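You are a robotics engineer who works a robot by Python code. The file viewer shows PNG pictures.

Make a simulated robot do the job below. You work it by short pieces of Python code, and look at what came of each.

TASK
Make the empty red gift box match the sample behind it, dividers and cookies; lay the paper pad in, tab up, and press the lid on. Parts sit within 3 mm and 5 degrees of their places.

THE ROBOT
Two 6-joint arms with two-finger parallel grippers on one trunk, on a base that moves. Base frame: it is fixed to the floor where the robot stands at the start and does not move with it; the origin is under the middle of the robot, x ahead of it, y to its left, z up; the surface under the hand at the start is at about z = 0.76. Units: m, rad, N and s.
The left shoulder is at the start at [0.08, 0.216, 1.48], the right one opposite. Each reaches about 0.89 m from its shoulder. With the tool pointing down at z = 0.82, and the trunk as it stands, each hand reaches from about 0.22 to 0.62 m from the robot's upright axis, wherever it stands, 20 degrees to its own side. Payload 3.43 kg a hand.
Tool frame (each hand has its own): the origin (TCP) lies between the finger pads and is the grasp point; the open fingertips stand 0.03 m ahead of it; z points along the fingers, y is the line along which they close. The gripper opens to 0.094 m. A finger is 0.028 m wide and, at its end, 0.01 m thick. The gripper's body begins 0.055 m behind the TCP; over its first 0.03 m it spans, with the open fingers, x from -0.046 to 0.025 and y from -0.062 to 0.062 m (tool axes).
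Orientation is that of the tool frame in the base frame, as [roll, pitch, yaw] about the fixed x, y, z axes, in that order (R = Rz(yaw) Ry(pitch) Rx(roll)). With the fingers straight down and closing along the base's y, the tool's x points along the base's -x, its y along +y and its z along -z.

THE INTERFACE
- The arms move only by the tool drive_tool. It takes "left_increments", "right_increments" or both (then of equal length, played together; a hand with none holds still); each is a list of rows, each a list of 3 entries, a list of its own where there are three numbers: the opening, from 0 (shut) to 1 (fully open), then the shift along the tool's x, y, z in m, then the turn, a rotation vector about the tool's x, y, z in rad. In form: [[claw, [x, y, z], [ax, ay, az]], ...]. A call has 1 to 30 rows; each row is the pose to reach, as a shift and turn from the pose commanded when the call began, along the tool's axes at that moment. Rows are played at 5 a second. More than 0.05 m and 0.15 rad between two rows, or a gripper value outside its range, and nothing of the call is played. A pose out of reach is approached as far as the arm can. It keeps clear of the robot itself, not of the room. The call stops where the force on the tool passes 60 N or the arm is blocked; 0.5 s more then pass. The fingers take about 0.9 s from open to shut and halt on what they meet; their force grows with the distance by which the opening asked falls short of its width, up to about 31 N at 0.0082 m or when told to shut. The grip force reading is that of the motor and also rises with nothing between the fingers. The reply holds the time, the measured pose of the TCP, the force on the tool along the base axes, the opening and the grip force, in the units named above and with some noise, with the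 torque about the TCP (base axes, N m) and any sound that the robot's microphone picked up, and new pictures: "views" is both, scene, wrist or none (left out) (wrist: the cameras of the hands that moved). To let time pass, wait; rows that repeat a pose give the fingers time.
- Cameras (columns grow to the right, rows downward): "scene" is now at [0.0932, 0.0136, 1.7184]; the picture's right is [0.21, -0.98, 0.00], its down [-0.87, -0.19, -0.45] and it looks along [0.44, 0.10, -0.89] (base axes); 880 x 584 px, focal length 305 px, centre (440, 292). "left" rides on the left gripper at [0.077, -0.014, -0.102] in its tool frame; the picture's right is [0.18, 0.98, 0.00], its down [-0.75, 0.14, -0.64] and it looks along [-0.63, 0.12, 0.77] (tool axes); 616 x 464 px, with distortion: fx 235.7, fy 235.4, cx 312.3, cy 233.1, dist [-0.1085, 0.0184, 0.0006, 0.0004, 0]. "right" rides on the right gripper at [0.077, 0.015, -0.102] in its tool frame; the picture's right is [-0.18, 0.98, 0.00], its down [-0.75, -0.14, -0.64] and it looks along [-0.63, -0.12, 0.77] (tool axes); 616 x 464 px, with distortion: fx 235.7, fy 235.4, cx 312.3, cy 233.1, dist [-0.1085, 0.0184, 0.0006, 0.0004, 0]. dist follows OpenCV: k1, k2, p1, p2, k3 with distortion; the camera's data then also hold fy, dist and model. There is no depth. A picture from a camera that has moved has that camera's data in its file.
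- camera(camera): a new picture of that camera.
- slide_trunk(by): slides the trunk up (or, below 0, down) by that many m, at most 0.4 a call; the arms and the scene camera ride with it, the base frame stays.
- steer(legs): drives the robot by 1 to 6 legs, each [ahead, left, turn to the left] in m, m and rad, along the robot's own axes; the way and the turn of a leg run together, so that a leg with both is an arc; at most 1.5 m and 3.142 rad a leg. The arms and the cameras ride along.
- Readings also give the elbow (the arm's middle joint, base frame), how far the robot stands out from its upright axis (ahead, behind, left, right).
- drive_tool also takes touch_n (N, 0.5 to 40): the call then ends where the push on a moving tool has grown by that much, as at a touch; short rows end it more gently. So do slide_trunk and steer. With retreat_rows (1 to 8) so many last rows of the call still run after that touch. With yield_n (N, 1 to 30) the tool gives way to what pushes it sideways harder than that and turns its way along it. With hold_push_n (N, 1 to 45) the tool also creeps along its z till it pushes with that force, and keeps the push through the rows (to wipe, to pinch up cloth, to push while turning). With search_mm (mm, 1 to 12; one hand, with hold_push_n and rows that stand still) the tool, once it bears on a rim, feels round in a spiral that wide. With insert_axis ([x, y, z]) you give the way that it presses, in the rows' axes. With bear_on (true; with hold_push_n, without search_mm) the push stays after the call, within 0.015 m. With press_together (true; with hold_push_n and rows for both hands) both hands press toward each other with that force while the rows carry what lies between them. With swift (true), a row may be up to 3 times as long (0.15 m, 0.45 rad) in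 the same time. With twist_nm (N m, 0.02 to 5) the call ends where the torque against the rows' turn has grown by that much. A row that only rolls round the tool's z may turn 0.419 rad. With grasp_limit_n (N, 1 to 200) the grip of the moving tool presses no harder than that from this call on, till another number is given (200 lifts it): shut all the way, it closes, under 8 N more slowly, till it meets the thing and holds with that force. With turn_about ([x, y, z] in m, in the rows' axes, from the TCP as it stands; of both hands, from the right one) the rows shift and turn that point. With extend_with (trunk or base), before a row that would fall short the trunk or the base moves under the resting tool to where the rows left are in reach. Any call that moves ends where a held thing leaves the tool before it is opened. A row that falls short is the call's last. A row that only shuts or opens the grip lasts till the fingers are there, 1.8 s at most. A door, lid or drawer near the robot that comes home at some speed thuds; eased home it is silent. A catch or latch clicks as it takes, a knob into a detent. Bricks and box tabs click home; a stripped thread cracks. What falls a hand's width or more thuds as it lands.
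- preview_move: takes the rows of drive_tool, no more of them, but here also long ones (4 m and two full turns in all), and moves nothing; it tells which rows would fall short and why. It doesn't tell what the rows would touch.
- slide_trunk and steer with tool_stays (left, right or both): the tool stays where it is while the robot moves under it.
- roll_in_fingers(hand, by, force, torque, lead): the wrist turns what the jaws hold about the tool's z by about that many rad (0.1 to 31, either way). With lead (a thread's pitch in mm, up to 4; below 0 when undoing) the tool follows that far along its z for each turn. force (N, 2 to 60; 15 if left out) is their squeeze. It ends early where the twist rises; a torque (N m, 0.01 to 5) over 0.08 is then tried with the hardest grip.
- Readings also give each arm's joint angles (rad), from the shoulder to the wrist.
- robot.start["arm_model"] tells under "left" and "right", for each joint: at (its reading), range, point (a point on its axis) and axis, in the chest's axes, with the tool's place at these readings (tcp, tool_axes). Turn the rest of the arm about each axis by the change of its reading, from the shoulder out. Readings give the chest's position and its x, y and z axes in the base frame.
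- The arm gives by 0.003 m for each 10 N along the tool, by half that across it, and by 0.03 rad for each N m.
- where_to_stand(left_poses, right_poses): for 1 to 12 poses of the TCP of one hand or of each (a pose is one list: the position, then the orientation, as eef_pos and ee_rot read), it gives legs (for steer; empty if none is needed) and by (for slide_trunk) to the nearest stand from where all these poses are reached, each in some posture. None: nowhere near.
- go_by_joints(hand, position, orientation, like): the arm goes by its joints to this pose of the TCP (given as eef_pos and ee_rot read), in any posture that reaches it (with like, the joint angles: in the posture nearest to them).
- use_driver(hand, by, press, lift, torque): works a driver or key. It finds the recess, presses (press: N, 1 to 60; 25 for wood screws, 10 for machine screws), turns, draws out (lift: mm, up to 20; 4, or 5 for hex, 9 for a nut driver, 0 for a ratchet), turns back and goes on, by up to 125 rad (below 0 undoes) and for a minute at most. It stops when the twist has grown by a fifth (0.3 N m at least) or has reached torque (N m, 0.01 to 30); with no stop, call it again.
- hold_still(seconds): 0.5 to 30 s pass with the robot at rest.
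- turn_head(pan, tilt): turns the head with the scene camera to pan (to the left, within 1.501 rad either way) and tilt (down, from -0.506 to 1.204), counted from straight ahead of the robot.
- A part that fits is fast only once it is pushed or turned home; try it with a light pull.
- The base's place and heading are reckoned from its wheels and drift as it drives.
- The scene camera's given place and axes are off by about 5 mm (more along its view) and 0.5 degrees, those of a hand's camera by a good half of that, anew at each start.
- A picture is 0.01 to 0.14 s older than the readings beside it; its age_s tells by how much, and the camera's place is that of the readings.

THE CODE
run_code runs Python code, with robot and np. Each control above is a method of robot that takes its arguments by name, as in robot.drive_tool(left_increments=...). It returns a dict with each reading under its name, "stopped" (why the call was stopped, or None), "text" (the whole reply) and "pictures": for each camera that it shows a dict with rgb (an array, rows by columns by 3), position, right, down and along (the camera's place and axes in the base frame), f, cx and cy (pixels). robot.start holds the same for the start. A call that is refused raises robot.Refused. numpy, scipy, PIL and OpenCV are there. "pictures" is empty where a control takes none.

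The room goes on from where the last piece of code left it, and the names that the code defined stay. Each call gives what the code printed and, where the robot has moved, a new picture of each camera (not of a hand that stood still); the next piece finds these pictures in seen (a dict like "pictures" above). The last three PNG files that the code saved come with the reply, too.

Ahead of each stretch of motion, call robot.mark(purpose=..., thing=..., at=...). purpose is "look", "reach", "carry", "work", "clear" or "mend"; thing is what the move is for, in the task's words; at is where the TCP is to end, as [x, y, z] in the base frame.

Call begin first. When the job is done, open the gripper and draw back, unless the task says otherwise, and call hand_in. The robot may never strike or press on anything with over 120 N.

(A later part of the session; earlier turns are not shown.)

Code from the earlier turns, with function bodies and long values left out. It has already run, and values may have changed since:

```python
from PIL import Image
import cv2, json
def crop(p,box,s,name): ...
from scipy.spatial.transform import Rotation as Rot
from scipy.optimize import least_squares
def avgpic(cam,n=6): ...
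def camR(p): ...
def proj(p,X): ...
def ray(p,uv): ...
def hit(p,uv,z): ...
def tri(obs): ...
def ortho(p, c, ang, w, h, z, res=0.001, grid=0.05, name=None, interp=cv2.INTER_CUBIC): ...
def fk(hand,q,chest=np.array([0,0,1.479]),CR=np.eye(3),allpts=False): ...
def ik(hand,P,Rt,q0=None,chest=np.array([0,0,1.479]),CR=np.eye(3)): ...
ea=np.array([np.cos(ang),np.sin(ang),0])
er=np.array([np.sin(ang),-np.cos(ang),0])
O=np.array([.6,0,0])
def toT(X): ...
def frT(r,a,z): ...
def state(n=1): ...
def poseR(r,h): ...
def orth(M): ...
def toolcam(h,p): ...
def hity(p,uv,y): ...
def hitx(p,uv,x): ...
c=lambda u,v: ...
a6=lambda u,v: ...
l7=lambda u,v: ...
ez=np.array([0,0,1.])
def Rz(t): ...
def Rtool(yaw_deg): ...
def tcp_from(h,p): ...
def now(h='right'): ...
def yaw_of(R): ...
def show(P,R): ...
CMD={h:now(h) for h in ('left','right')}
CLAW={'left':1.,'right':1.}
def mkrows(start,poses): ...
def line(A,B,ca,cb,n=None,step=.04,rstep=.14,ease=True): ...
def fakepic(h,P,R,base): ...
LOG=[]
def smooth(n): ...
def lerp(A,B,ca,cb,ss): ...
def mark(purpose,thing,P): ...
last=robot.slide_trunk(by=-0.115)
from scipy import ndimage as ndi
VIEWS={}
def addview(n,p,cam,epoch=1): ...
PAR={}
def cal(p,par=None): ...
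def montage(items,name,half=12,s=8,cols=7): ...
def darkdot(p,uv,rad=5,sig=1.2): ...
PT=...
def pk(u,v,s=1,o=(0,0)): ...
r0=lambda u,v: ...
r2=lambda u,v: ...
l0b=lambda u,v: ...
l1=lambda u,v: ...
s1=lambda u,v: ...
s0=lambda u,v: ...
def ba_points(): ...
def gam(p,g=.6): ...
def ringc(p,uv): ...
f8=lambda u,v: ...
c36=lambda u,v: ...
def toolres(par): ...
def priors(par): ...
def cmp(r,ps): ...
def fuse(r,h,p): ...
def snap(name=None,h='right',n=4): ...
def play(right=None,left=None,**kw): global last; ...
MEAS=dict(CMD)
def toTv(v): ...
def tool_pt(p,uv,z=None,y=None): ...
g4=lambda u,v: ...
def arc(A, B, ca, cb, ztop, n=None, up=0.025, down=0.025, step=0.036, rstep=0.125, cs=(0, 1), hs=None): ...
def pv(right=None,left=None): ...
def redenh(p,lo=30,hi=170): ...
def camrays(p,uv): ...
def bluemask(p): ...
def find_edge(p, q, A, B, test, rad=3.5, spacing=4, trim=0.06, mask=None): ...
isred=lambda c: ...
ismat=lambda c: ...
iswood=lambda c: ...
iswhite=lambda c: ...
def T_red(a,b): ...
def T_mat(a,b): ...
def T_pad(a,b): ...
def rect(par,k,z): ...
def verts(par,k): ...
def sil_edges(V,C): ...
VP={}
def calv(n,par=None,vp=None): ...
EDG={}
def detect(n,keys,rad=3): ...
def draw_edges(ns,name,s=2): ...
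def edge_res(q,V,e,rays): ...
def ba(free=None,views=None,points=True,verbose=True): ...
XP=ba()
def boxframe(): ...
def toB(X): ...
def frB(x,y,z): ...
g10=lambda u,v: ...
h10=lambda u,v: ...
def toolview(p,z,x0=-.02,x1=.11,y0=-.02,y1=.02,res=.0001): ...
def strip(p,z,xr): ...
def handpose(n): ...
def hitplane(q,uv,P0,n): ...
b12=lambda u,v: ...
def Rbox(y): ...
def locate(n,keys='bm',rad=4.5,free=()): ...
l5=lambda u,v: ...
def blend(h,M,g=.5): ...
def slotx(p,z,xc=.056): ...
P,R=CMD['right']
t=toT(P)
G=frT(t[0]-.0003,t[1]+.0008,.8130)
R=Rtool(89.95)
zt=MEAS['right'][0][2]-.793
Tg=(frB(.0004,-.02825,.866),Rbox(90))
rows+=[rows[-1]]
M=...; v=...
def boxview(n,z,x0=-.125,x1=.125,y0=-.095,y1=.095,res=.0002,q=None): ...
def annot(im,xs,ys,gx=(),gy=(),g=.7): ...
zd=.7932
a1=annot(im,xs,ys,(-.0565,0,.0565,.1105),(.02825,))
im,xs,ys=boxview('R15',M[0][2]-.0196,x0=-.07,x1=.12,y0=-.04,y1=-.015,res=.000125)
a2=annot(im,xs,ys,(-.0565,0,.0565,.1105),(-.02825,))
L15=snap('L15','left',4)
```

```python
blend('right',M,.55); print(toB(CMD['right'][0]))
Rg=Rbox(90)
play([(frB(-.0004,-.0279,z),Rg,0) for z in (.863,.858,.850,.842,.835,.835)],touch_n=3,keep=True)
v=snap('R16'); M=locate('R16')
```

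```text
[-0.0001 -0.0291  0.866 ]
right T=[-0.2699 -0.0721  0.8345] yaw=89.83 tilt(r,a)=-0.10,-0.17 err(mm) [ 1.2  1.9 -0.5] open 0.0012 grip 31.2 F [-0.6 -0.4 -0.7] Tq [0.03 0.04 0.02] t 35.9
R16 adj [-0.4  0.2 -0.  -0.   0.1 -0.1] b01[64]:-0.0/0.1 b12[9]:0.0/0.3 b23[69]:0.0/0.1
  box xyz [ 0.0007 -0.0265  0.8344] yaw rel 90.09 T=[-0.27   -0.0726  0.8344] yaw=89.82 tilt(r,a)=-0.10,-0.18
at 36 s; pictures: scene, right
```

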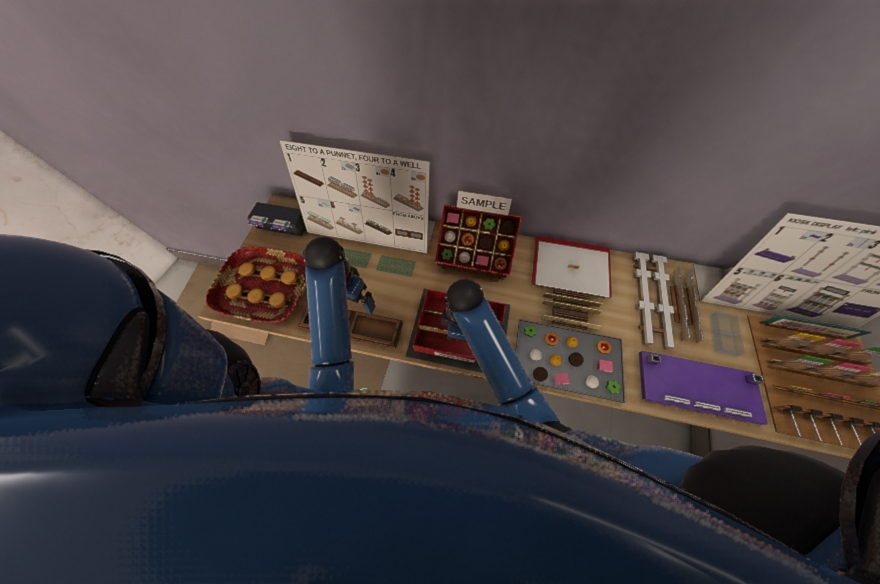

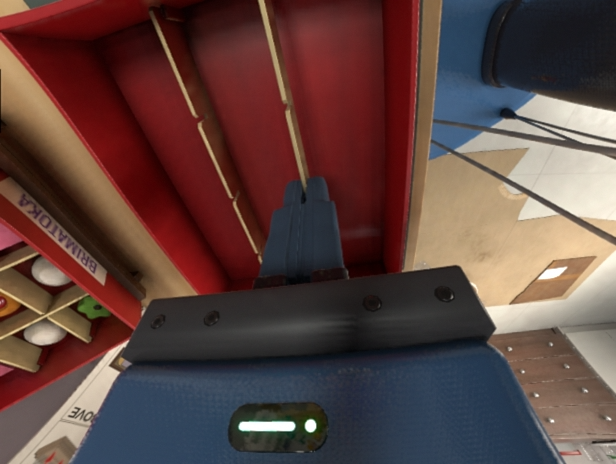

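```python
P,R=M; CMD['right']=M; o,u,w=boxframe()
rows=[(P-w*d-u*d*.3,R,0) for d in (0,0,.0002,.0005,.0008,.0010)]; rows+=[rows[-1]]*6
mark('work','second long divider',frB(0,-.028,.812))
play(rows,hold_push_n=3,keep=True)
v=snap('R17'); M=locate('R17')
```

```text
right T=[-0.271  -0.0731  0.8309] yaw=89.96 tilt(r,a)=0.29,-0.14 err(mm) [-0.6  0.5 -3.6] open 0.0012 grip 31.0 F [-1.3  1.1  4.2] Tq [ 0.04 -0.25  0.  ] t 38.5
{'left_mean force': [-0.3, 0.04, -0.07], 'right_mean force': [0.45, 0.11, 2.52]}
R17 adj [-0.4  0.1  0.4 -0.2  0.1 -0.3] b01[64]:0.0/0.2 b23[70]:0.0/0.2
  box xyz [-0.0002 -0.0274  0.8313] yaw rel 90.22 T=[-0.2709 -0.0735  0.8313] yaw=89.95 tilt(r,a)=0.30,-0.14
at 39 s; pictures: scene, right
```

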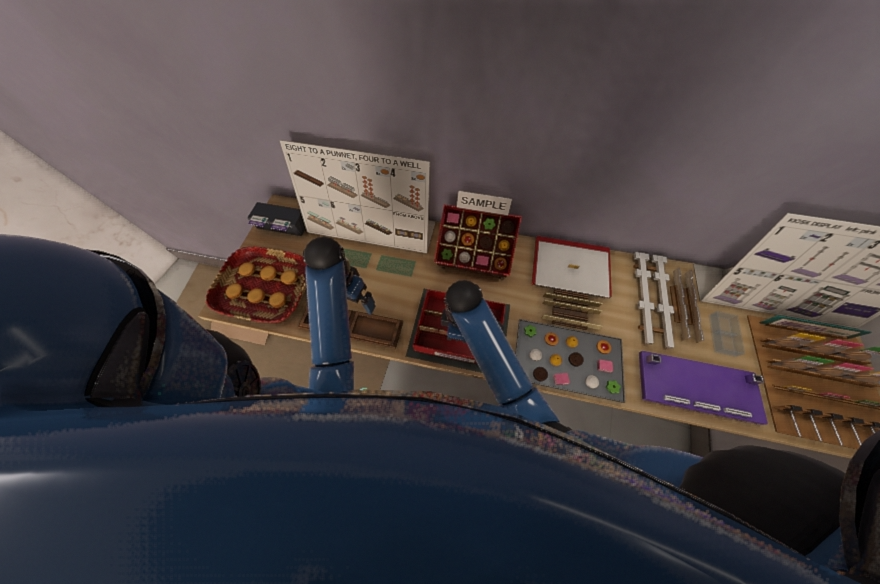

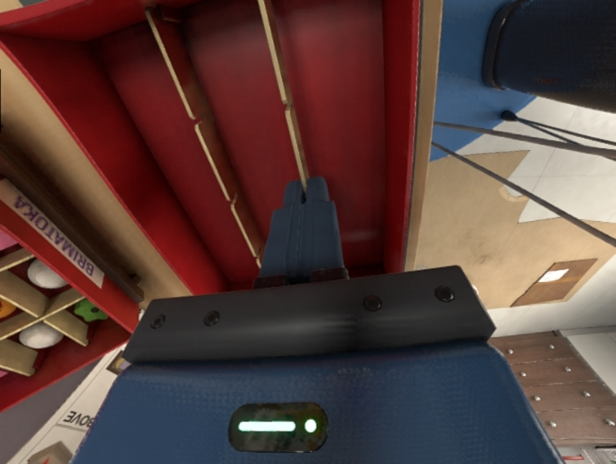

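```python
P,R=M; CMD['right']=M
rows=[(P-w*d,Rz(np.radians(-.15)*d/.0007)@R,0) for d in (.00025,.0005,.0007)]; rows+=[rows[-1]]*6
play(rows,hold_push_n=3,keep=True)
v=snap('R18'); M=locate('R18')
```

```text
right T=[-0.271  -0.0736  0.8246] yaw=89.43 tilt(r,a)=-0.11,-0.15 err(mm) [-0.1  0.6 -6.7] open 0.0012 grip 30.1 F [-0.9 -0.7  0.6] Tq [0.03 0.   0.06] t 40.6
{'left_mean force': [0.04, -0.19, -0.09], 'right_mean force': [0.35, -0.22, 0.03]}
R18 adj [-0.5  0.2 -0.3 -0.2  0.3  0.6] b01[64]:-0.0/0.2 b23[67]:0.0/0.1
  box xyz [-0.0003 -0.0281  0.8242] yaw rel 89.73 T=[-0.271  -0.0742  0.8242] yaw=89.46 tilt(r,a)=-0.09,-0.17
at 41 s; pictures: scene, right
```

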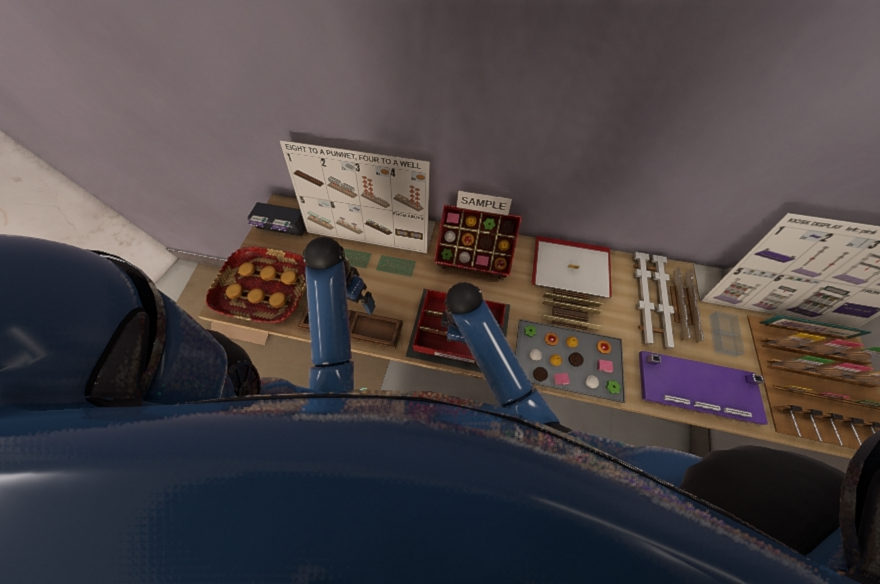

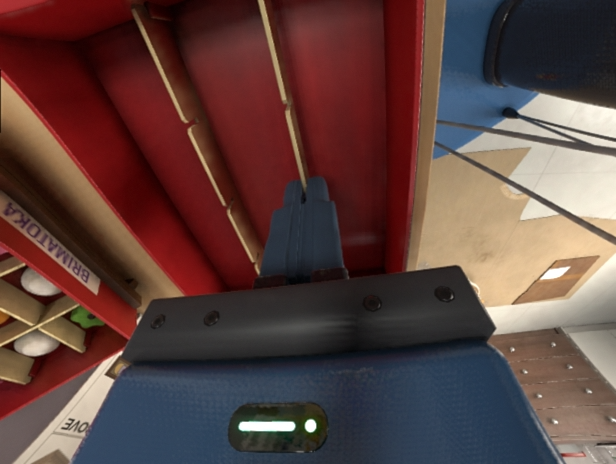

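```python
P,R=M; CMD['right']=M
play([(P-ez*d,R,0) for d in (.004,.008,.011,.0135,.016,.018)],touch_n=6,keep=True)
v=snap('R19'); M=locate('R19')
zd=.7925
im,xs,ys=boxview('R19',zd,x0=-.07,x1=.12,y0=.015,y1=.04,res=.000125); a1=annot(im,xs,ys,(-.056,0,.056,.11),(.028,))
im,xs,ys=boxview('R19',zd,x0=-.07,x1=.12,y0=-.04,y1=-.015,res=.000125); a2=annot(im,xs,ys,(-.056,0,.056,.11),(-.028,))
Image.fromarray(np.vstack([a1,a2])).save('a.png')
```

```text
right T=[-0.2709 -0.0742  0.8131] yaw=89.43 tilt(r,a)=-0.30,-0.31 err(mm) [ 0.1 -0.   6.8] open 0.0012 grip 30.7 F [0.4 0.7 0.5] Tq [-0.02  0.11  0.01] t 42.2
STOPPED: stopped in row 6 (right hand): the force on the tool changed by as much as was asked; the commanded pose now lies on the row's line, as far along as the tool got
{'stopped in row 6 (right hand)': "the force on the tool changed by as much as was asked; the commanded pose now lies on the row's line, as far along as the tool got"}
R19 adj [ 0.7 -0.2 -0.6 -0.7  0.1  0.2] b01[64]:0.0/0.2 b23[59]:0.0/0.2
  box xyz [-0.0001 -0.0274  0.8124] yaw rel 89.71 T=[-0.2709 -0.0735  0.8124] yaw=89.44 tilt(r,a)=-0.26,-0.30
at 42 s; pictures: scene, right, a.png
```

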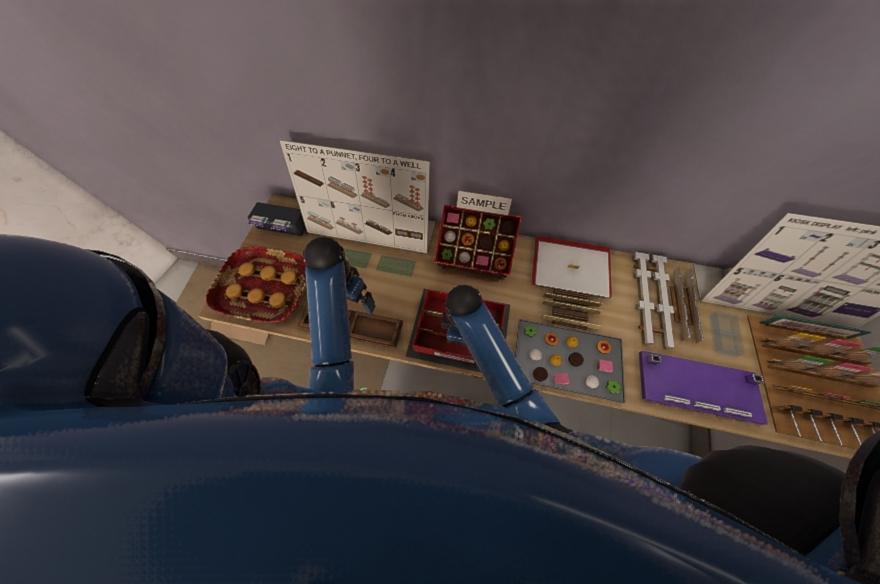

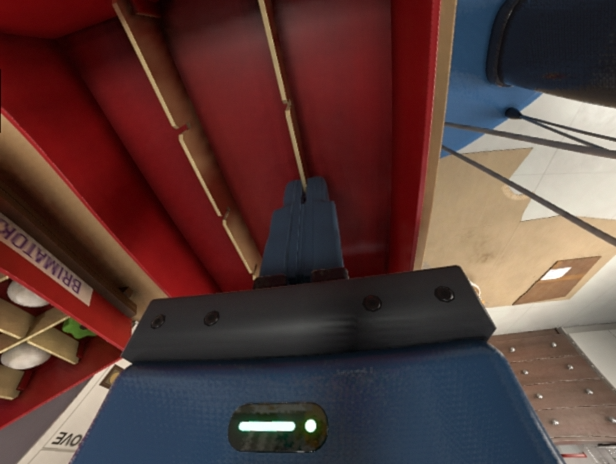

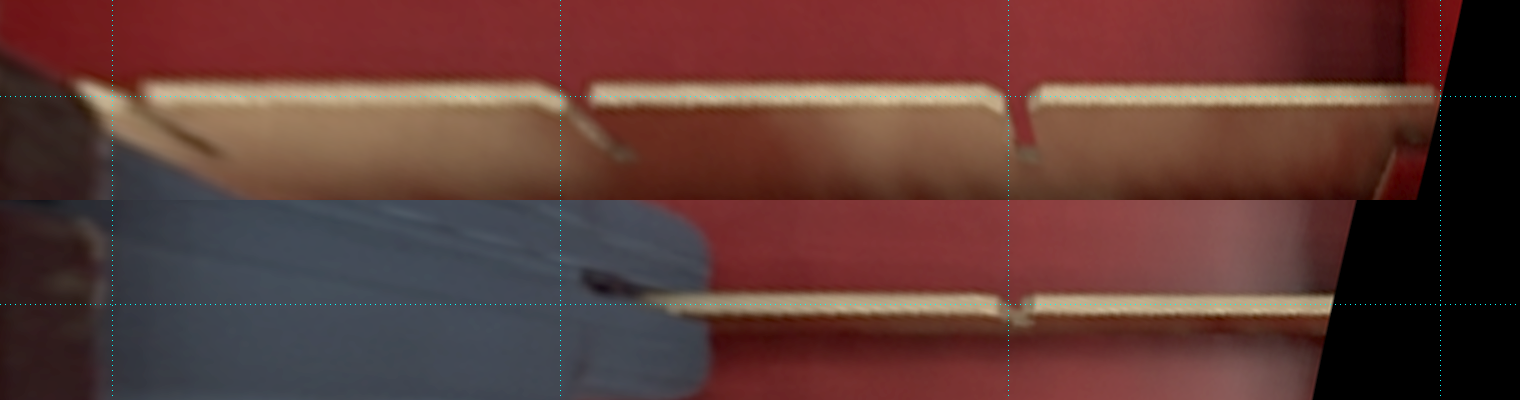

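```python
def Rfull(yaw,tr,ta): return Rot.from_rotvec(np.radians(tr)*(-ea)*1+np.radians(ta)*er).as_matrix()@Rtool(yaw)
print(show(O,Rfull(89.52,-.10,-.05)))
def blend(h,M,g=.3,gr=.15):
    P,R=CMD[h]; CMD[h]=(P+g*(M[0]-P),orth((1-gr)*R+gr*M[1]))
def play(right=None,left=None,**kw):
    global last
    n=max(len(right or []),len(left or [])); args={}; kw.pop('keep',None); full={}
    for h,ps in (('right',right),('left',left)):
        if ps:
            ps=list(ps)+[ps[-1]]*(n-len(ps)); args[h+'_increments']=mkrows(CMD[h],ps); full[h]=[CMD[h]+(CLAW[h],)]+ps
    last=robot.drive_tool(**args,**kw); LOG.append(last)
    for h,ps in full.items():
        M=fuse(last,h,robot.camera(camera=h)['pictures'][h]); CLAW[h]=ps[-1][2]; MEAS[h]=M; C=ps[-1][:2]
        if last['stopped'] is not None:
            best=None
            for (A,Ra,_),(B,Rb,_) in zip(ps[:-1],ps[1:]):
                d=B-A; s=np.clip((M[0]-A)@d/max(d@d,1e-12),0,1); e=np.linalg.norm(A+s*d-M[0])
                if best is None or e<=best[0]: best=(e,A+s*d,orth((1-s)*Ra+s*Rb))
            C=best[1:]
        elif 'hold_push_n' in kw:
            z=C[1][:,2]; C=(C[0]+z*((M[0]-C[0])@z),C[1])
        CMD[h]=C
        print(h,show(*M),'err(mm)',np.round((toT(M[0])-toT(C[0]))*1e3,1),'open',last[h+'_opening'],'grip',last[h+'_gripper_force'],'F',np.round(toTv(last[h+'_wrist_force']),1),'Tq',np.round(toTv(last[h+'_ft_torque']),2),'t',last['time'])
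    if last['stopped']: print('STOPPED:',last['stopped'][:110])
    ex={k:v for k,v in last.items() if k not in robot.start and k!='pictures' and 'joints allow' not in k and 'stopped in' not in k and k!='left_mean force'}
    if ex: print(ex)
    return last
CMD['right']=(frB(-.0002,-.0279,.8120),Rfull(89.52,-.10,-.05))
P,R=CMD['right']
def fetch_short(a,name):
    P,R=CMD['right']
    G=(frT(.0403,a,.811),Rtool(89.9)); A=(G[0]+ez*.02,G[1])
    rows=[(P,R,.13),(P+ez*.004,R,.13)]+arc((P+ez*.004,R),A,.13,.13,.862,up=.03,down=.005)
    assert pv(rows)
    mark('reach','short divider',G[0]); play(rows)
    v=snap(name); zt=MEAS['right'][0][2]-.793
    for o_ in strip(v,zt,[.025,.05,.075]): print(o_[0],[(float(a),b) for a,b in o_[1] if abs(b)>40])
    print('end',endx(v,zt)); return v
def endx(p,z):
    im,xs,ys=toolview(p,z,x0=.07,x1=.092,y0=-.004,y1=.004); g=im.astype(float)[...,1]
    j=ndi.uniform_filter1d(g[-60:].mean(0),14).argmax(); pr=g[:,max(j-5,0):j+6].mean(1); d=ndi.gaussian_filter1d(pr,3,order=1)
    return float(xs[d.argmax()]),float(ys[j]),float(d.max())
v=fetch_short(.0363,'R20'); crop(gam(v,.8),(200,0,420,300),3,'a.png')
```

```text
T=[0. 0. 0.] yaw=89.52 tilt(r,a)=-0.10,-0.05
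right T=[0.0405 0.0339 0.8327] yaw=89.48 tilt(r,a)=-0.04,-0.15 err(mm) [ 0.2 -2.4  1.7] open 0.0121 grip 0.1 F [0.3 0.3 0.2] Tq [ 0.02 -0.    0.03] t 46.3
0.025 [(-4.0, 109), (-1.7, -66), (0.6, -60)]
0.05 [(-4.1, 119), (-1.8, -50), (0.5, -86)]
0.075 [(-4.1, 63), (-2.0, -58), (0.8, -58)]
end (0.08219999999999972, -0.002900000000000002, 6.916598062450945)
at 46 s; pictures: scene, right, a.png
```

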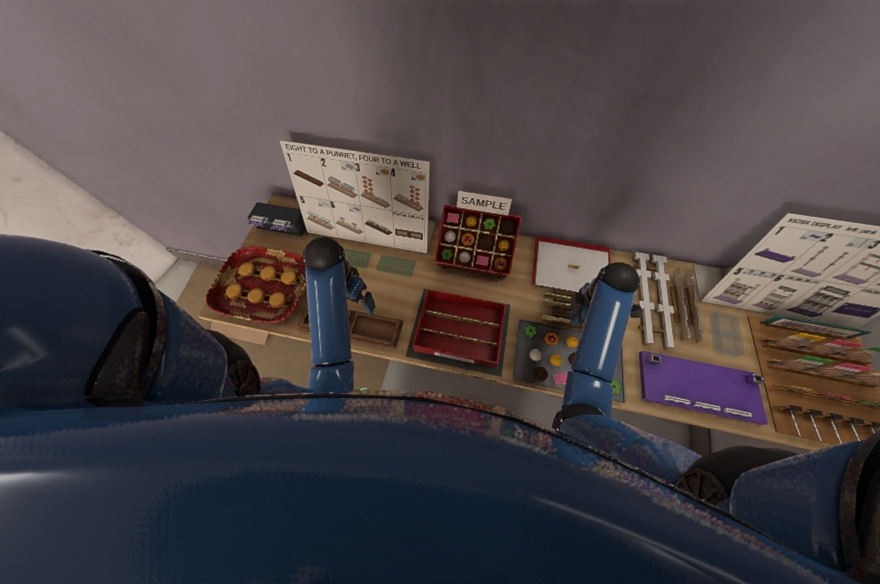

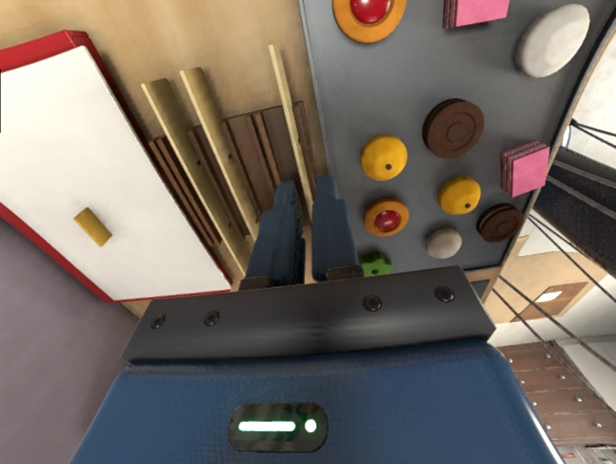

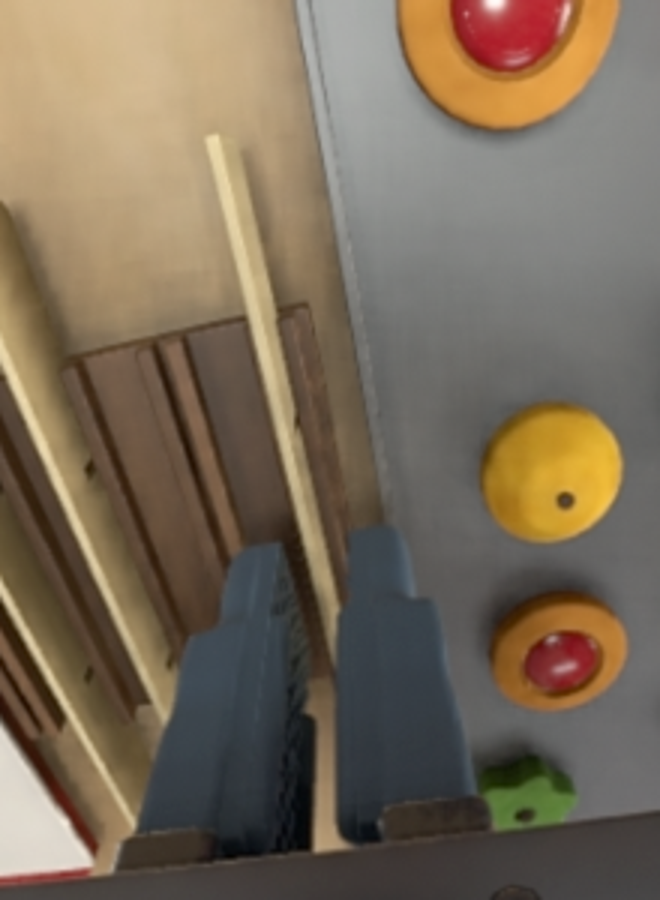

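```python
def grip_div(da,dr,name):
    P,R=CMD['right']; t=toT(P); G=frT(t[0]+dr,t[1]+da,.811)
    play([((P+G)/2,R,.13),(G,R,.13),(G,R,.05),(G,R,0),(G,R,0)],touch_n=6)
    v=snap(name); zt=MEAS['right'][0][2]-.793
    for o_ in strip(v,zt,[.025,.05,.075]): print(o_[0],[(float(a),b) for a,b in o_[1] if abs(b)>40])
    print('zt',zt,'end',endx(v,zt)); return v,zt
v,zt=grip_div(.0008,0,'R21')
```

```text
right T=[0.0403 0.0368 0.8125] yaw=89.94 tilt(r,a)=0.00,-0.18 err(mm) [ 0.  -0.3  1.5] open 0.0007 grip 30.8 F [0.6 1.3 0.5] Tq [ 0.   -0.01 -0.02] t 48.3
{'right_mean force': [-0.12, -0.09, 0.59]}
0.025 [(-0.7, 105), (1.5, -44), (3.6, -74)]
0.05 [(-0.7, 122), (1.5, -43), (3.6, -100)]
0.075 [(-0.7, 68), (1.5, -49), (3.9, -69)]
zt 0.019467005981666285 end (0.08239999999999972, 0.0004999999999999918, 5.9777289238803455)
at 48 s; pictures: scene, right
```

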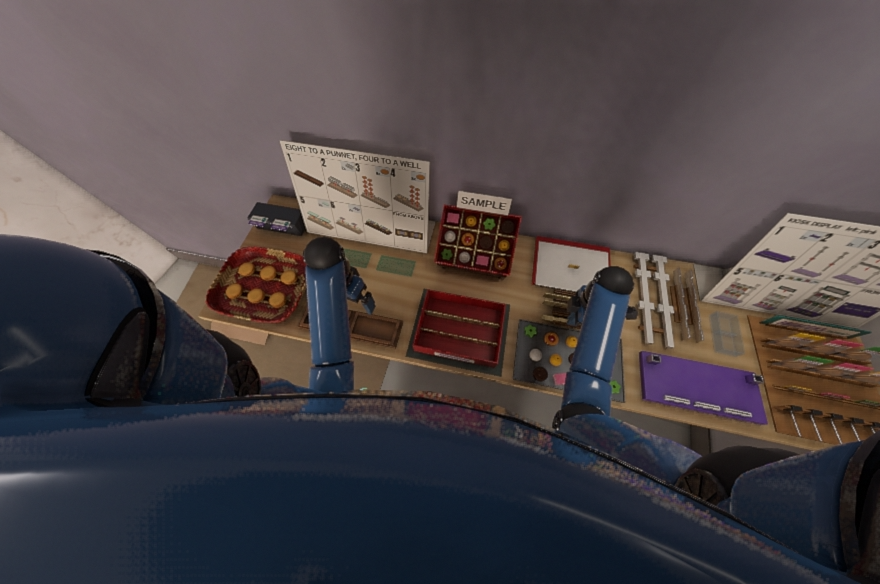

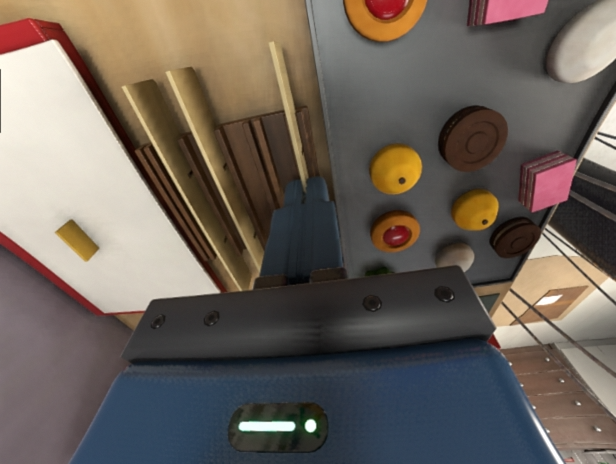

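```python
def carry_short(xs_,ox,name):
    blend('right',MEAS['right'],.4)
    Tg=(frB(xs_+.0003,ox,.866),Rbox(0))
    rows=arc(CMD['right'],Tg,0,0,.878,up=.04,down=.003); rows+=[rows[-1]]
    assert pv(rows)
    mark('carry','short divider',frB(xs_,0,.812)); play(rows)
    v=snap(name); return v,locate(name)
v,M=carry_short(-.055,.0004,'R22')
print('end',endx(v,zt))
for o_ in strip(v,zt,[.025,.05,.075]): print(o_[0],[(float(a),b) for a,b in o_[1] if abs(b)>40])
im,xs,ys=boxview('R22',.7925,x0=-.09,x1=.09,y0=-.04,y1=.04,res=.000125); Image.fromarray(annot(im,xs,ys,(-.056,0,.056),(-.028,.028))).save('a.png')
L22=snap('L22','left',4); locate('L22'); crop(gam(L22,.8),(0,60,200,300),5,'b.png')
```

```text
right T=[-0.3251 -0.0469  0.8659] yaw=-0.17 tilt(r,a)=0.31,-0.11 err(mm) [ 0.2 -1.4 -0.1] open 0.0007 grip 30.8 F [-0.   0.1  0.2] Tq [0.01 0.01 0.  ] t 52.6
R22 adj [ 1.5 -0.4  0.2  1.   7.5 -0.5] b01[84]:0.4/0.3 b12[47]:0.2/0.2 b23[26]:-0.3/0.3 b03[54]:0.1/0.2 m01[52]:-0.6/0.1 m03[56]:-0.2/0.2
  box xyz [-0.0545 -0.0002  0.8656] yaw rel 0.07 T=[-0.3251 -0.046   0.8656] yaw=-0.20 tilt(r,a)=0.42,-0.53
end (0.08249999999999973, 0.000299999999999993, 12.06650476016479)
0.025 [(-0.7, 66), (4.1, -51)]
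0.05 [(-0.8, 110), (4.1, -77)]
0.075 [(-0.8, 101), (4.0, -78)]
L22 adj [ 0.2 -0.2  0.6  0.5  0.6  0.8] b23[19]:0.0/0.3 b45[21]:0.6/0.2 b47[36]:0.1/0.2 m01[23]:-0.4/0.2 m03[39]:-0.1/0.1
  box xyz [-0.2917 -0.0138  0.8847] yaw rel -11.40 T=[-0.5624 -0.0585  0.8847] yaw=-11.67 tilt(r,a)=0.21,0.19
at 53 s; pictures: scene, right, a.png, b.png
```

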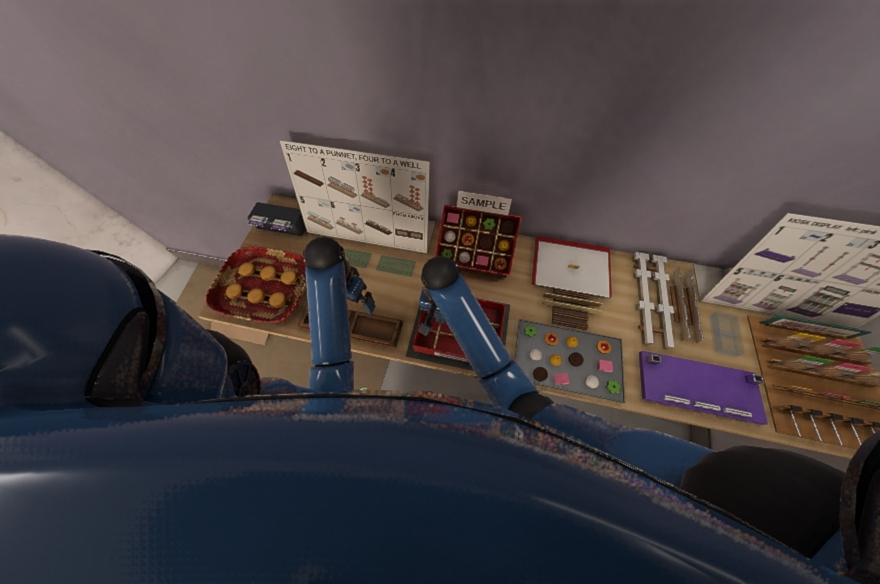

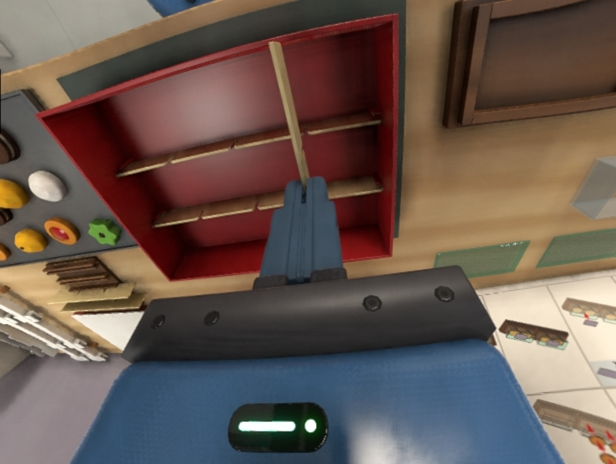

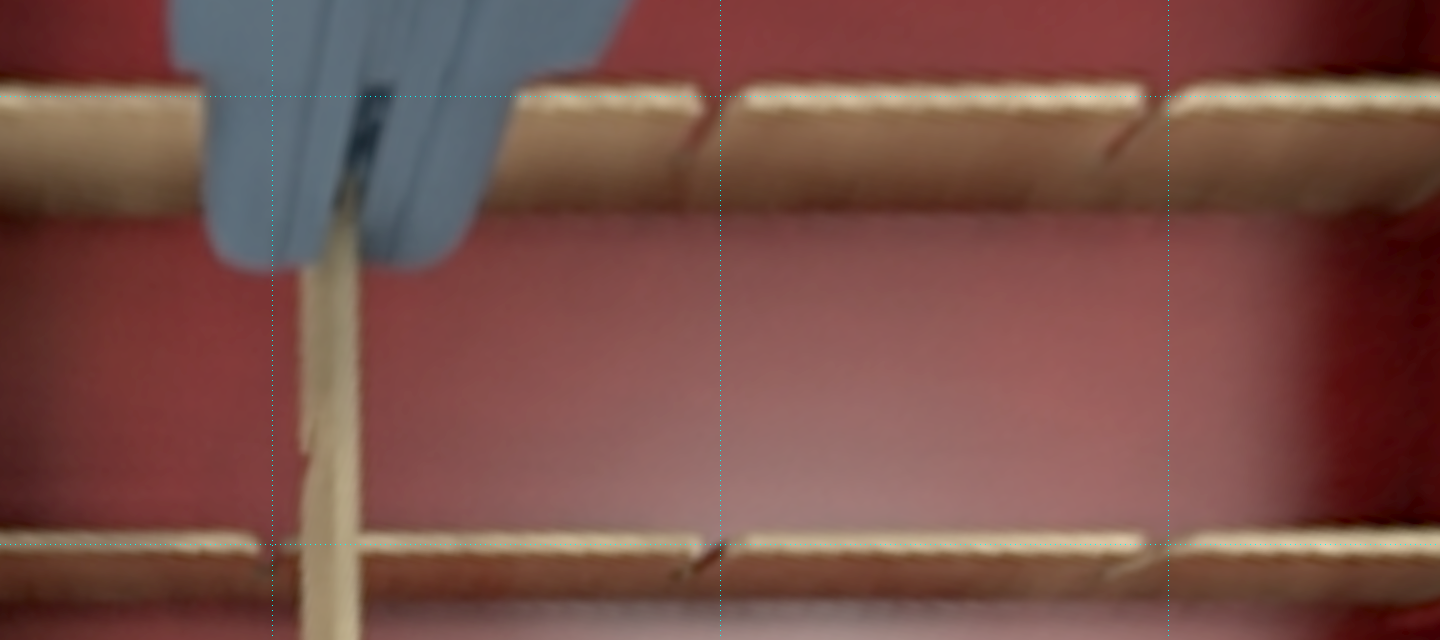

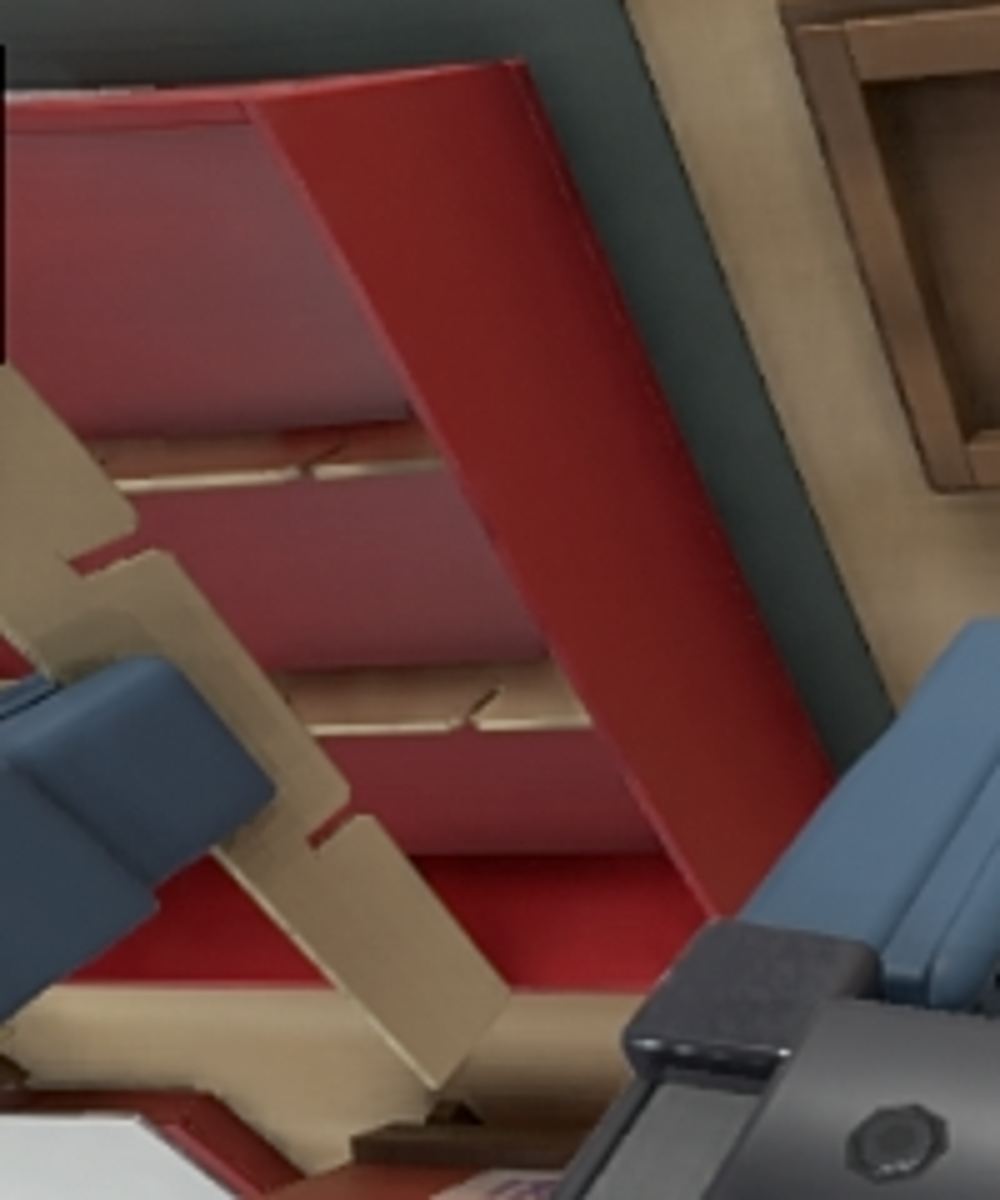

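```python
def verts(par,k):
    if k[0]=='o':
        p2={'b'+s:par[k+s] for s in 'rat'}; p2.update({s:par[s] for s in ('bL','bW','bz1','bz0')}); return verts(p2,'b')
    return np.vstack([rect(par,k,par[k+'z1']),rect(par,k,par[k+'z0'] if k+'z0' in par else par[k+'z1'])])
for s in 'rat': PAR['o'+s]=PAR['b'+s]
newv=['R22','L22']
for k in list(EDG):
    if k[0] in ('R10','R11','R12','R17','R18','R19','L6','L8','R8','R9','R16'): del EDG[k]
    elif k[1]=='b' and k[0] not in newv: EDG[(k[0],'o',k[2])]=EDG.pop(k)
# extra close views of the fixed dots
for n in ('R13','R14','R20','R21','R22'):
    for k in ('Y1','Y2'):
        uv=proj(cal(VIEWS[n]),XP[k])
        if 8<uv[0]<608: PT[k][n]=darkdot(VIEWS[n],uv,4,1.6 if n!='R22' else 1.1)
PT['G2']['R22']=darkdot(VIEWS['R22'],proj(cal(VIEWS['R22']),XP['G2']),4,1.3)
montage([(k+n,VIEWS[n],uv) for k,d in PT.items() for n,uv in d.items() if len(n)==3],'a.png')
XP=ba()
for k,X in XP.items(): print(k,toT(X))
```

```text
scenetx=2.8(3.0) scenety=3.5(3.5) scenetz=-4.4(1.8) scenerx=1.3(3.6) scenery=0.7(3.0) scenerz=-9.3(1.8) lefttx=-2.2(0.2) leftty=-0.7(0.7) lefttz=3.6(1.0) leftrx=1.6(1.3) leftry=-1.4(0.9) leftrz=1.3(0.9) righttx=2.2(0.2) rightty=-2.1(0.7) righttz=3.3(1.0) rightrx=3.6(1.0) rightry=-1.7(0.8) rightrz=1.7(0.9) e0x=-2.8(0.7) e0y=-3.7(0.8) e0t=-1.6(1.3) sx=23.8(0.7) sz=-64.4(1.1) sy1=39.9(0.5) sy2=21.9(0.3) tipx=13.8(0.3) tipg=1.2(0.3) tipz=29.4(0.9) br=-270.6(0.3) ba=-46.8(0.3) bt=-7.2(1.2) bL=114.8(0.1) bW=86.4(0.1) bz1=813.4(1.1) bz0=763.6(1.1) mr=-270.8(0.3) ma=-43.7(0.3) mt=-5.0(1.0) mL=135.2(0.2) mW=110.0(0.1) mz1=761.0(1.1) lr=41.8(20.0) la=240.3(20.0) lt=1.5(20.0) lL=116.8(20.0) lW=91.0(20.0) lz1=771.5(20.0) lz0=772.5(20.0) pr=39.9(20.0) pa=223.5(20.0) pt=-3.8(20.0) pL=109.9(20.0) pW=82.0(20.0) pz1=776.2(20.0) or=-270.9(0.3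) oa=-46.0(0.3) ot=-5.0(1.0)
L0 [ 0.  -0.6  0.3  0.  -0.5  0.2] m01:-0.2/0.1 m12:0.1/0.1 o23:-0.0/0.1 o03:0.1/0.1 o45:0.1/0.1 o56:-0.3/0.1
L1 [-0.1  0.1 -0.3  0.2 -0.1 -0.1] m23:-0.0/0.1 m03:-0.1/0.1 o12:0.0/0.2 o23:0.0/0.1 o37:-0.0/0.0 o47:0.0/0.1
L15 [-0.  -0.3 -0.2  0.2  0.2 -0.1] m01:0.0/0.2 m03:-0.1/0.1 o23:0.1/0.1 o45:0.0/0.3 o47:0.1/0.1
L2 [ 0.3  0.2  0.4 -0.3 -0.1  0.1] m01:0.0/0.2 m03:-0.0/0.1 o12:0.0/0.1 o23:-0.1/0.2 o45:-0.1/0.3 o47:0.1/0.1
L22 [ 0.  -0.2  0.1  0.   0.  -0.2] b23:-0.0/0.4 b45:-0.1/0.3 b47:-0.0/0.1 m01:0.1/0.2 m03:0.0/0.1
L3 [ 0.2  0.1  0.1  0.1 -0.2 -0. ] m01:0.1/0.2 m03:0.0/0.1 o23:-0.1/0.2 o45:-0.1/0.3 o47:-0.0/0.1
R0 [ 0.3  0.5  0.   0.8  1.2 -0.7] m01:-0.1/0.1 m12:0.1/0.1 m23:0.2/0.0 o23:0.0/0.1 o15:0.2/0.1 o56:0.0/0.1 o26:0.1/0.3
R1 [-0.4  0.6  0.4  0.1 -0.2 -1. ] m12:0.1/0.1 m23:-0.1/0.1 o23:0.2/0.2 o03:-0.0/0.1 o56:-0.0/0.2 o26:0.1/0.1
R13 [ 0.1  0.5 -0.9 -0.8 -0.8 -0.3] 
R14 [ 0.   0.3  0.2  0.2  0.1 -0.1] 
R15 [-0.2 -0.1 -0.2 -0.1  0.2 -0. ] m01:-0.0/0.1 o01:0.0/0.1 o12:-0.0/0.2 o23:0.0/0.1
R2 [ 0.2  0.1  0.3  0.6 -0.7  1. ] m01:0.3/0.0 m12:0.2/0.1 o01:-0.2/0.2 o15:-0.3/0.3 o56:0.1/0.1
R20 [ 0.1 -0.1  0.   0.   0.  -0.1] 
R21 [ 0.1 -0.   0.2  0.2  0.1 -0.1] 
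R22 [-0.2 -0.  -0.3  0.2  0.5 -1. ] b01:0.1/0.3 b12:0.0/0.1 b23:0.1/0.2 b03:0.1/0.1 m01:0.0/0.1 m03:0.0/0.1
R3 [-0.  -0.6  0.2 -0.2  0.1  0.5] 
R4 [ 0.  -0.3 -0.5  0.1  0.3  0.4] 
R6 [-0.2  0.3 -0.4  0.4 -0.   0.6] m12:-0.1/0.1 o01:-0.0/0.7 o12:0.1/0.1 o23:0.1/0.1
R7 [-0.2  0.1  0.4  0.4  0.1  0.2] o01:-0.1/0.2 o23:-0.0/0.1
S0 [-0.4  0.   0.1  0.1  0.6  0.4] m01:-0.2/0.0 m12:-0.0/0.0 o23:-0.2/0.1 o56:-0.0/0.1
S1 [-0.  -0.  -0.1  0.1 -0.  -0.3] m01:-0.2/0.1 m12:-0.1/0.1 m03:0.2/0.0 o12:0.2/0.1 o23:-0.2/0.1 o03:-0.3/0.1
S2 [ 0.   0.   0.   0.  -0.1  0. ] 
S3 [ 0.1 -0.2  0.  -0.3 -0.4 -0.3] m01:-0.1/0.0 m12:-0.1/0.0 m03:0.1/0.0 o12:0.2/0.1 o23:-0.2/0.2 o03:-0.3/0.1
Y1 [ 0.0448 -0.0197  0.7866]
Y2 [ 0.003  -0.0805  0.787 ]
G1 [ 0.1537 -0.1221  0.7759]
G2 [-0.0719 -0.0103  0.7758]
s1R [0.1223 0.0361 0.792 ]
s2R [0.1225 0.0837 0.7924]
s3R [0.1224 0.1073 0.793 ]
l1R [0.1496 0.0597 0.791 ]
l2R [0.1503 0.1317 0.7909]
l1a [0.0961 0.0604 0.7907]
l1m [0.0397 0.0604 0.7918]
s1L [-0.0437  0.0362  0.7931]
s2L [-0.0428  0.0844  0.7924]
s3L [-0.0426  0.1078  0.793 ]
tabR [0.057  0.2234 0.7929]
tabL [0.0248 0.2236 0.7933]
at 53 s; pictures: a.png
```

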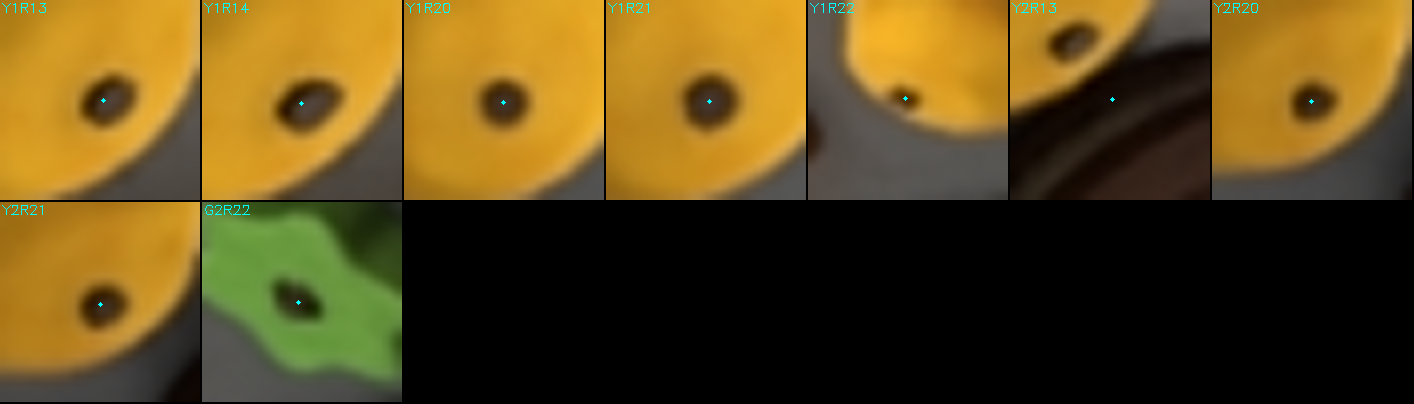

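```python
del PT['Y2']['R13']; del PT['Y1']['R13']; del PT['Y1']['R14']
def locate(n,keys='bm',rad=4.5,movebox=True,quiet=False):
    VP[n]=np.zeros(6); b0=np.array([PAR['br'],PAR['ba'],PAR['bt']]); x=np.zeros(9)
    sig=np.r_[[.0006]*3,[.001]*3,[.0008,.0008,.003] if movebox else [1e-6]*3]
    for rd in (rad,2.):
        detect(n,keys,rd); ek=[k for k in EDG if k[0]==n]
        def f(x):
            par=dict(PAR); par.update(zip(('br','ba','bt'),b0+x[6:])); q=calv(n,None,{n:x[:6]}); V={k:verts(par,k) for k in keys}
            return np.concatenate([edge_res(q,V[k],e,EDG[(m,k,e)][1])/(.3*np.sqrt(max(1,len(EDG[(m,k,e)][1])/3))) for m,k,e in ek]+[x/sig])
        x=least_squares(f,x,x_scale=1e-3,loss='soft_l1',f_scale=1.5).x; VP[n]=x[:6]; PAR.update(zip(('br','ba','bt'),map(float,b0+x[6:])))
    q=calv(n); V={k:verts(PAR,k) for k in keys}
    Rd=Rot.from_rotvec(VP[n][3:]).as_matrix(); c0=cal(VIEWS[n])['position']; Ph=c0+VP[n][:3]+Rd@(VIEWS[n]['P']-c0); Rh=Rd@VIEWS[n]['R']
    if not quiet: print(n,'adj',np.round(x*1e3,1),' '.join('%s%d%d[%d]:%.1f/%.1f'%(k,*e,len(rr),rr.mean(),rr.std()) for m,k,e in ek for rr in [edge_res(q,V[k],e,EDG[(m,k,e)][1])]))
    h=VIEWS[n]['cam']
    print('  box xyz',toB(Ph),'yaw rel %.2f'%(yaw_of(Rh)-np.degrees(PAR['bt'])),'| cmd',toB(CMD[h][0]),'%.2f'%(yaw_of(CMD[h][1])-np.degrees(PAR['bt'])),show(Ph,Rh))
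    return Ph,Rh
M=locate('R22'); v=VIEWS['R22']; print('end',endx(v,zt))
im,xs,ys=boxview('R22',.7918,x0=-.09,x1=.09,y0=-.04,y1=.04,res=.000125); Image.fromarray(annot(im,xs,ys,(-.056,0,.056),(-.028,.028))).save('a.png')
Ph,Rh=M; ql=calv('L22'); l5b=lambda u,v:pk(u,v,5,(0,60))
for nm,uv in [('farBot',l5b(512,990)),('farTop',l5b(440,1088)),('slotFarEnd',l5b(314,842)),('slotFarMouth',l5b(362,808)),('slotNearEnd',l5b(77,567)),('slotNearMouth',l5b(150,538)),('bot',l5b(8,366))]:
    X=hitplane(ql,uv,Ph+Rh[:,1]*.0013,Rh[:,1]); print(nm,Rh.T@(X-Ph),toB(X))
```

```text
R22 adj [-0.3 -0.  -0.3  0.3  0.5 -0.2 -0.  -0.   0.6] b01[84]:0.0/0.3 b12[47]:-0.0/0.1 b23[28]:0.1/0.2 b03[53]:0.0/0.1 m01[53]:-0.0/0.1 m03[56]:-0.0/0.1
  box xyz [-0.0544 -0.0007  0.8656] yaw rel 0.20 | cmd [-0.0547  0.001   0.866 ] 0.11 T=[-0.325  -0.0472  0.8656] yaw=-0.18 tilt(r,a)=0.31,-0.14
end (0.08229999999999972, 0.0003999999999999924, 12.086268459379781)
farBot [-0.0809  0.0013  0.046 ] [-0.0557  0.08    0.8193]
farTop [-0.0829  0.0013  0.0198] [-0.0559  0.0822  0.8455]
slotFarEnd [-0.0282  0.0013  0.0333] [-0.0556  0.0274  0.8322]
slotFarMouth [-0.0291  0.0013  0.0449] [-0.0555  0.0283  0.8206]
slotNearEnd [0.028  0.0013 0.033 ] [-0.0554 -0.0288  0.8326]
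slotNearMouth [0.0275 0.0013 0.0448] [-0.0553 -0.0284  0.8208]
bot [0.0548 0.0013 0.0453] [-0.0552 -0.0556  0.8204]
at 53 s; pictures: a.png
```

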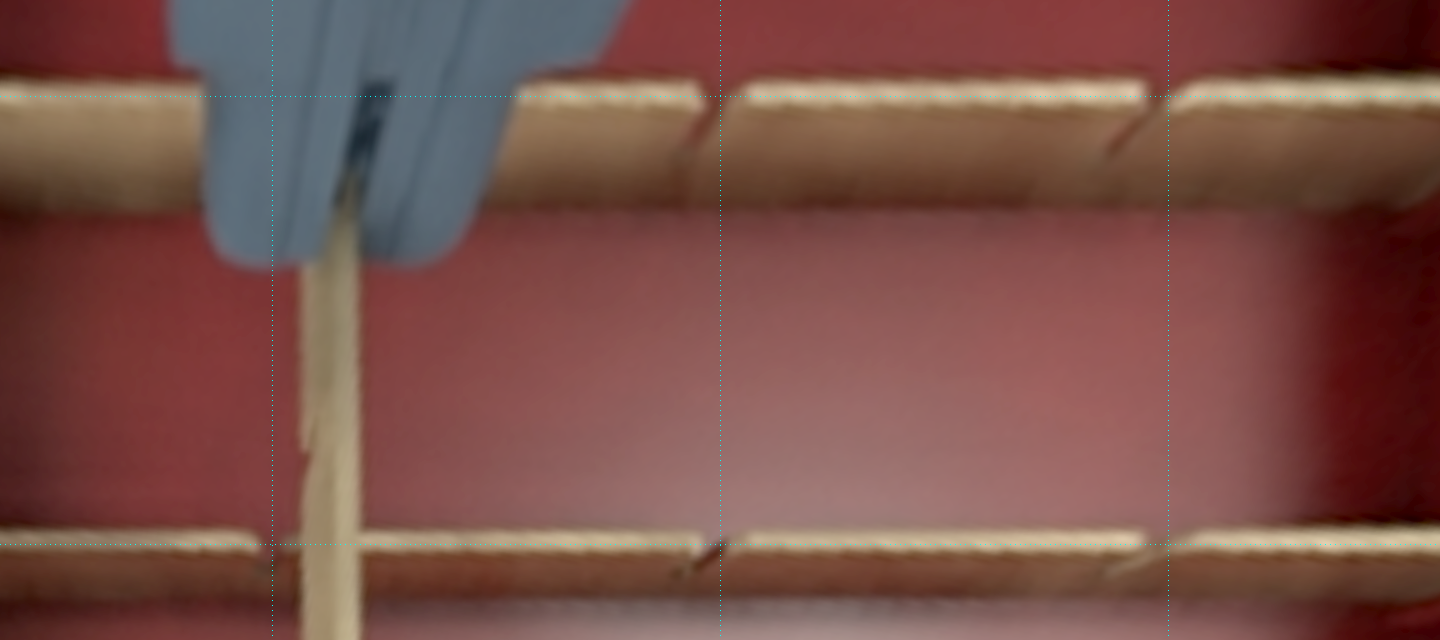

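```python
def lower_short(x,y,name,zs=(.8645,.863,.861,.8585,.854,.849,.844,.840,.837,.833,.828,.823,.818,.814,.811,.808,.806),tn=4):
    Rg=Rbox(0); z0=CMD['right'][0][2]
    play([(frB(x,y,z),Rg,0) for z in zs if z<z0+.001],touch_n=tn)
    v=snap(name); return v,locate(name)
blend('right',M,.3)
v,M=lower_short(-.0551,.0001,'R23')
L_=snap('L23','left',3); crop(gam(L_,.8),(0,60,200,300),4,'b.png')
```

```text
right T=[-0.3259 -0.0455  0.8125] yaw=-0.18 tilt(r,a)=0.31,0.04 err(mm) [-0.2  0.8  0. ] open 0.0007 grip 30.9 F [-0.6  0.9  1.2] Tq [0.02 0.01 0.02] t 56.4
STOPPED: stopped in row 17 (right hand): the force on the tool changed by as much as was asked; the commanded pose now 
R23 adj [-0.4  0.2 -0.2  0.2  0.2  0.2  0.1  0.2 -2. ] b01[88]:-0.0/0.1 b12[43]:0.0/0.1 b03[59]:0.0/0.1 m01[48]:-0.0/0.1
  box xyz [-0.0554  0.0001  0.8123] yaw rel 0.32 | cmd [-0.0552 -0.0002  0.8125] 0.11 T=[-0.326  -0.046   0.8123] yaw=-0.17 tilt(r,a)=0.30,0.02
at 56 s; pictures: scene, right, b.png
```

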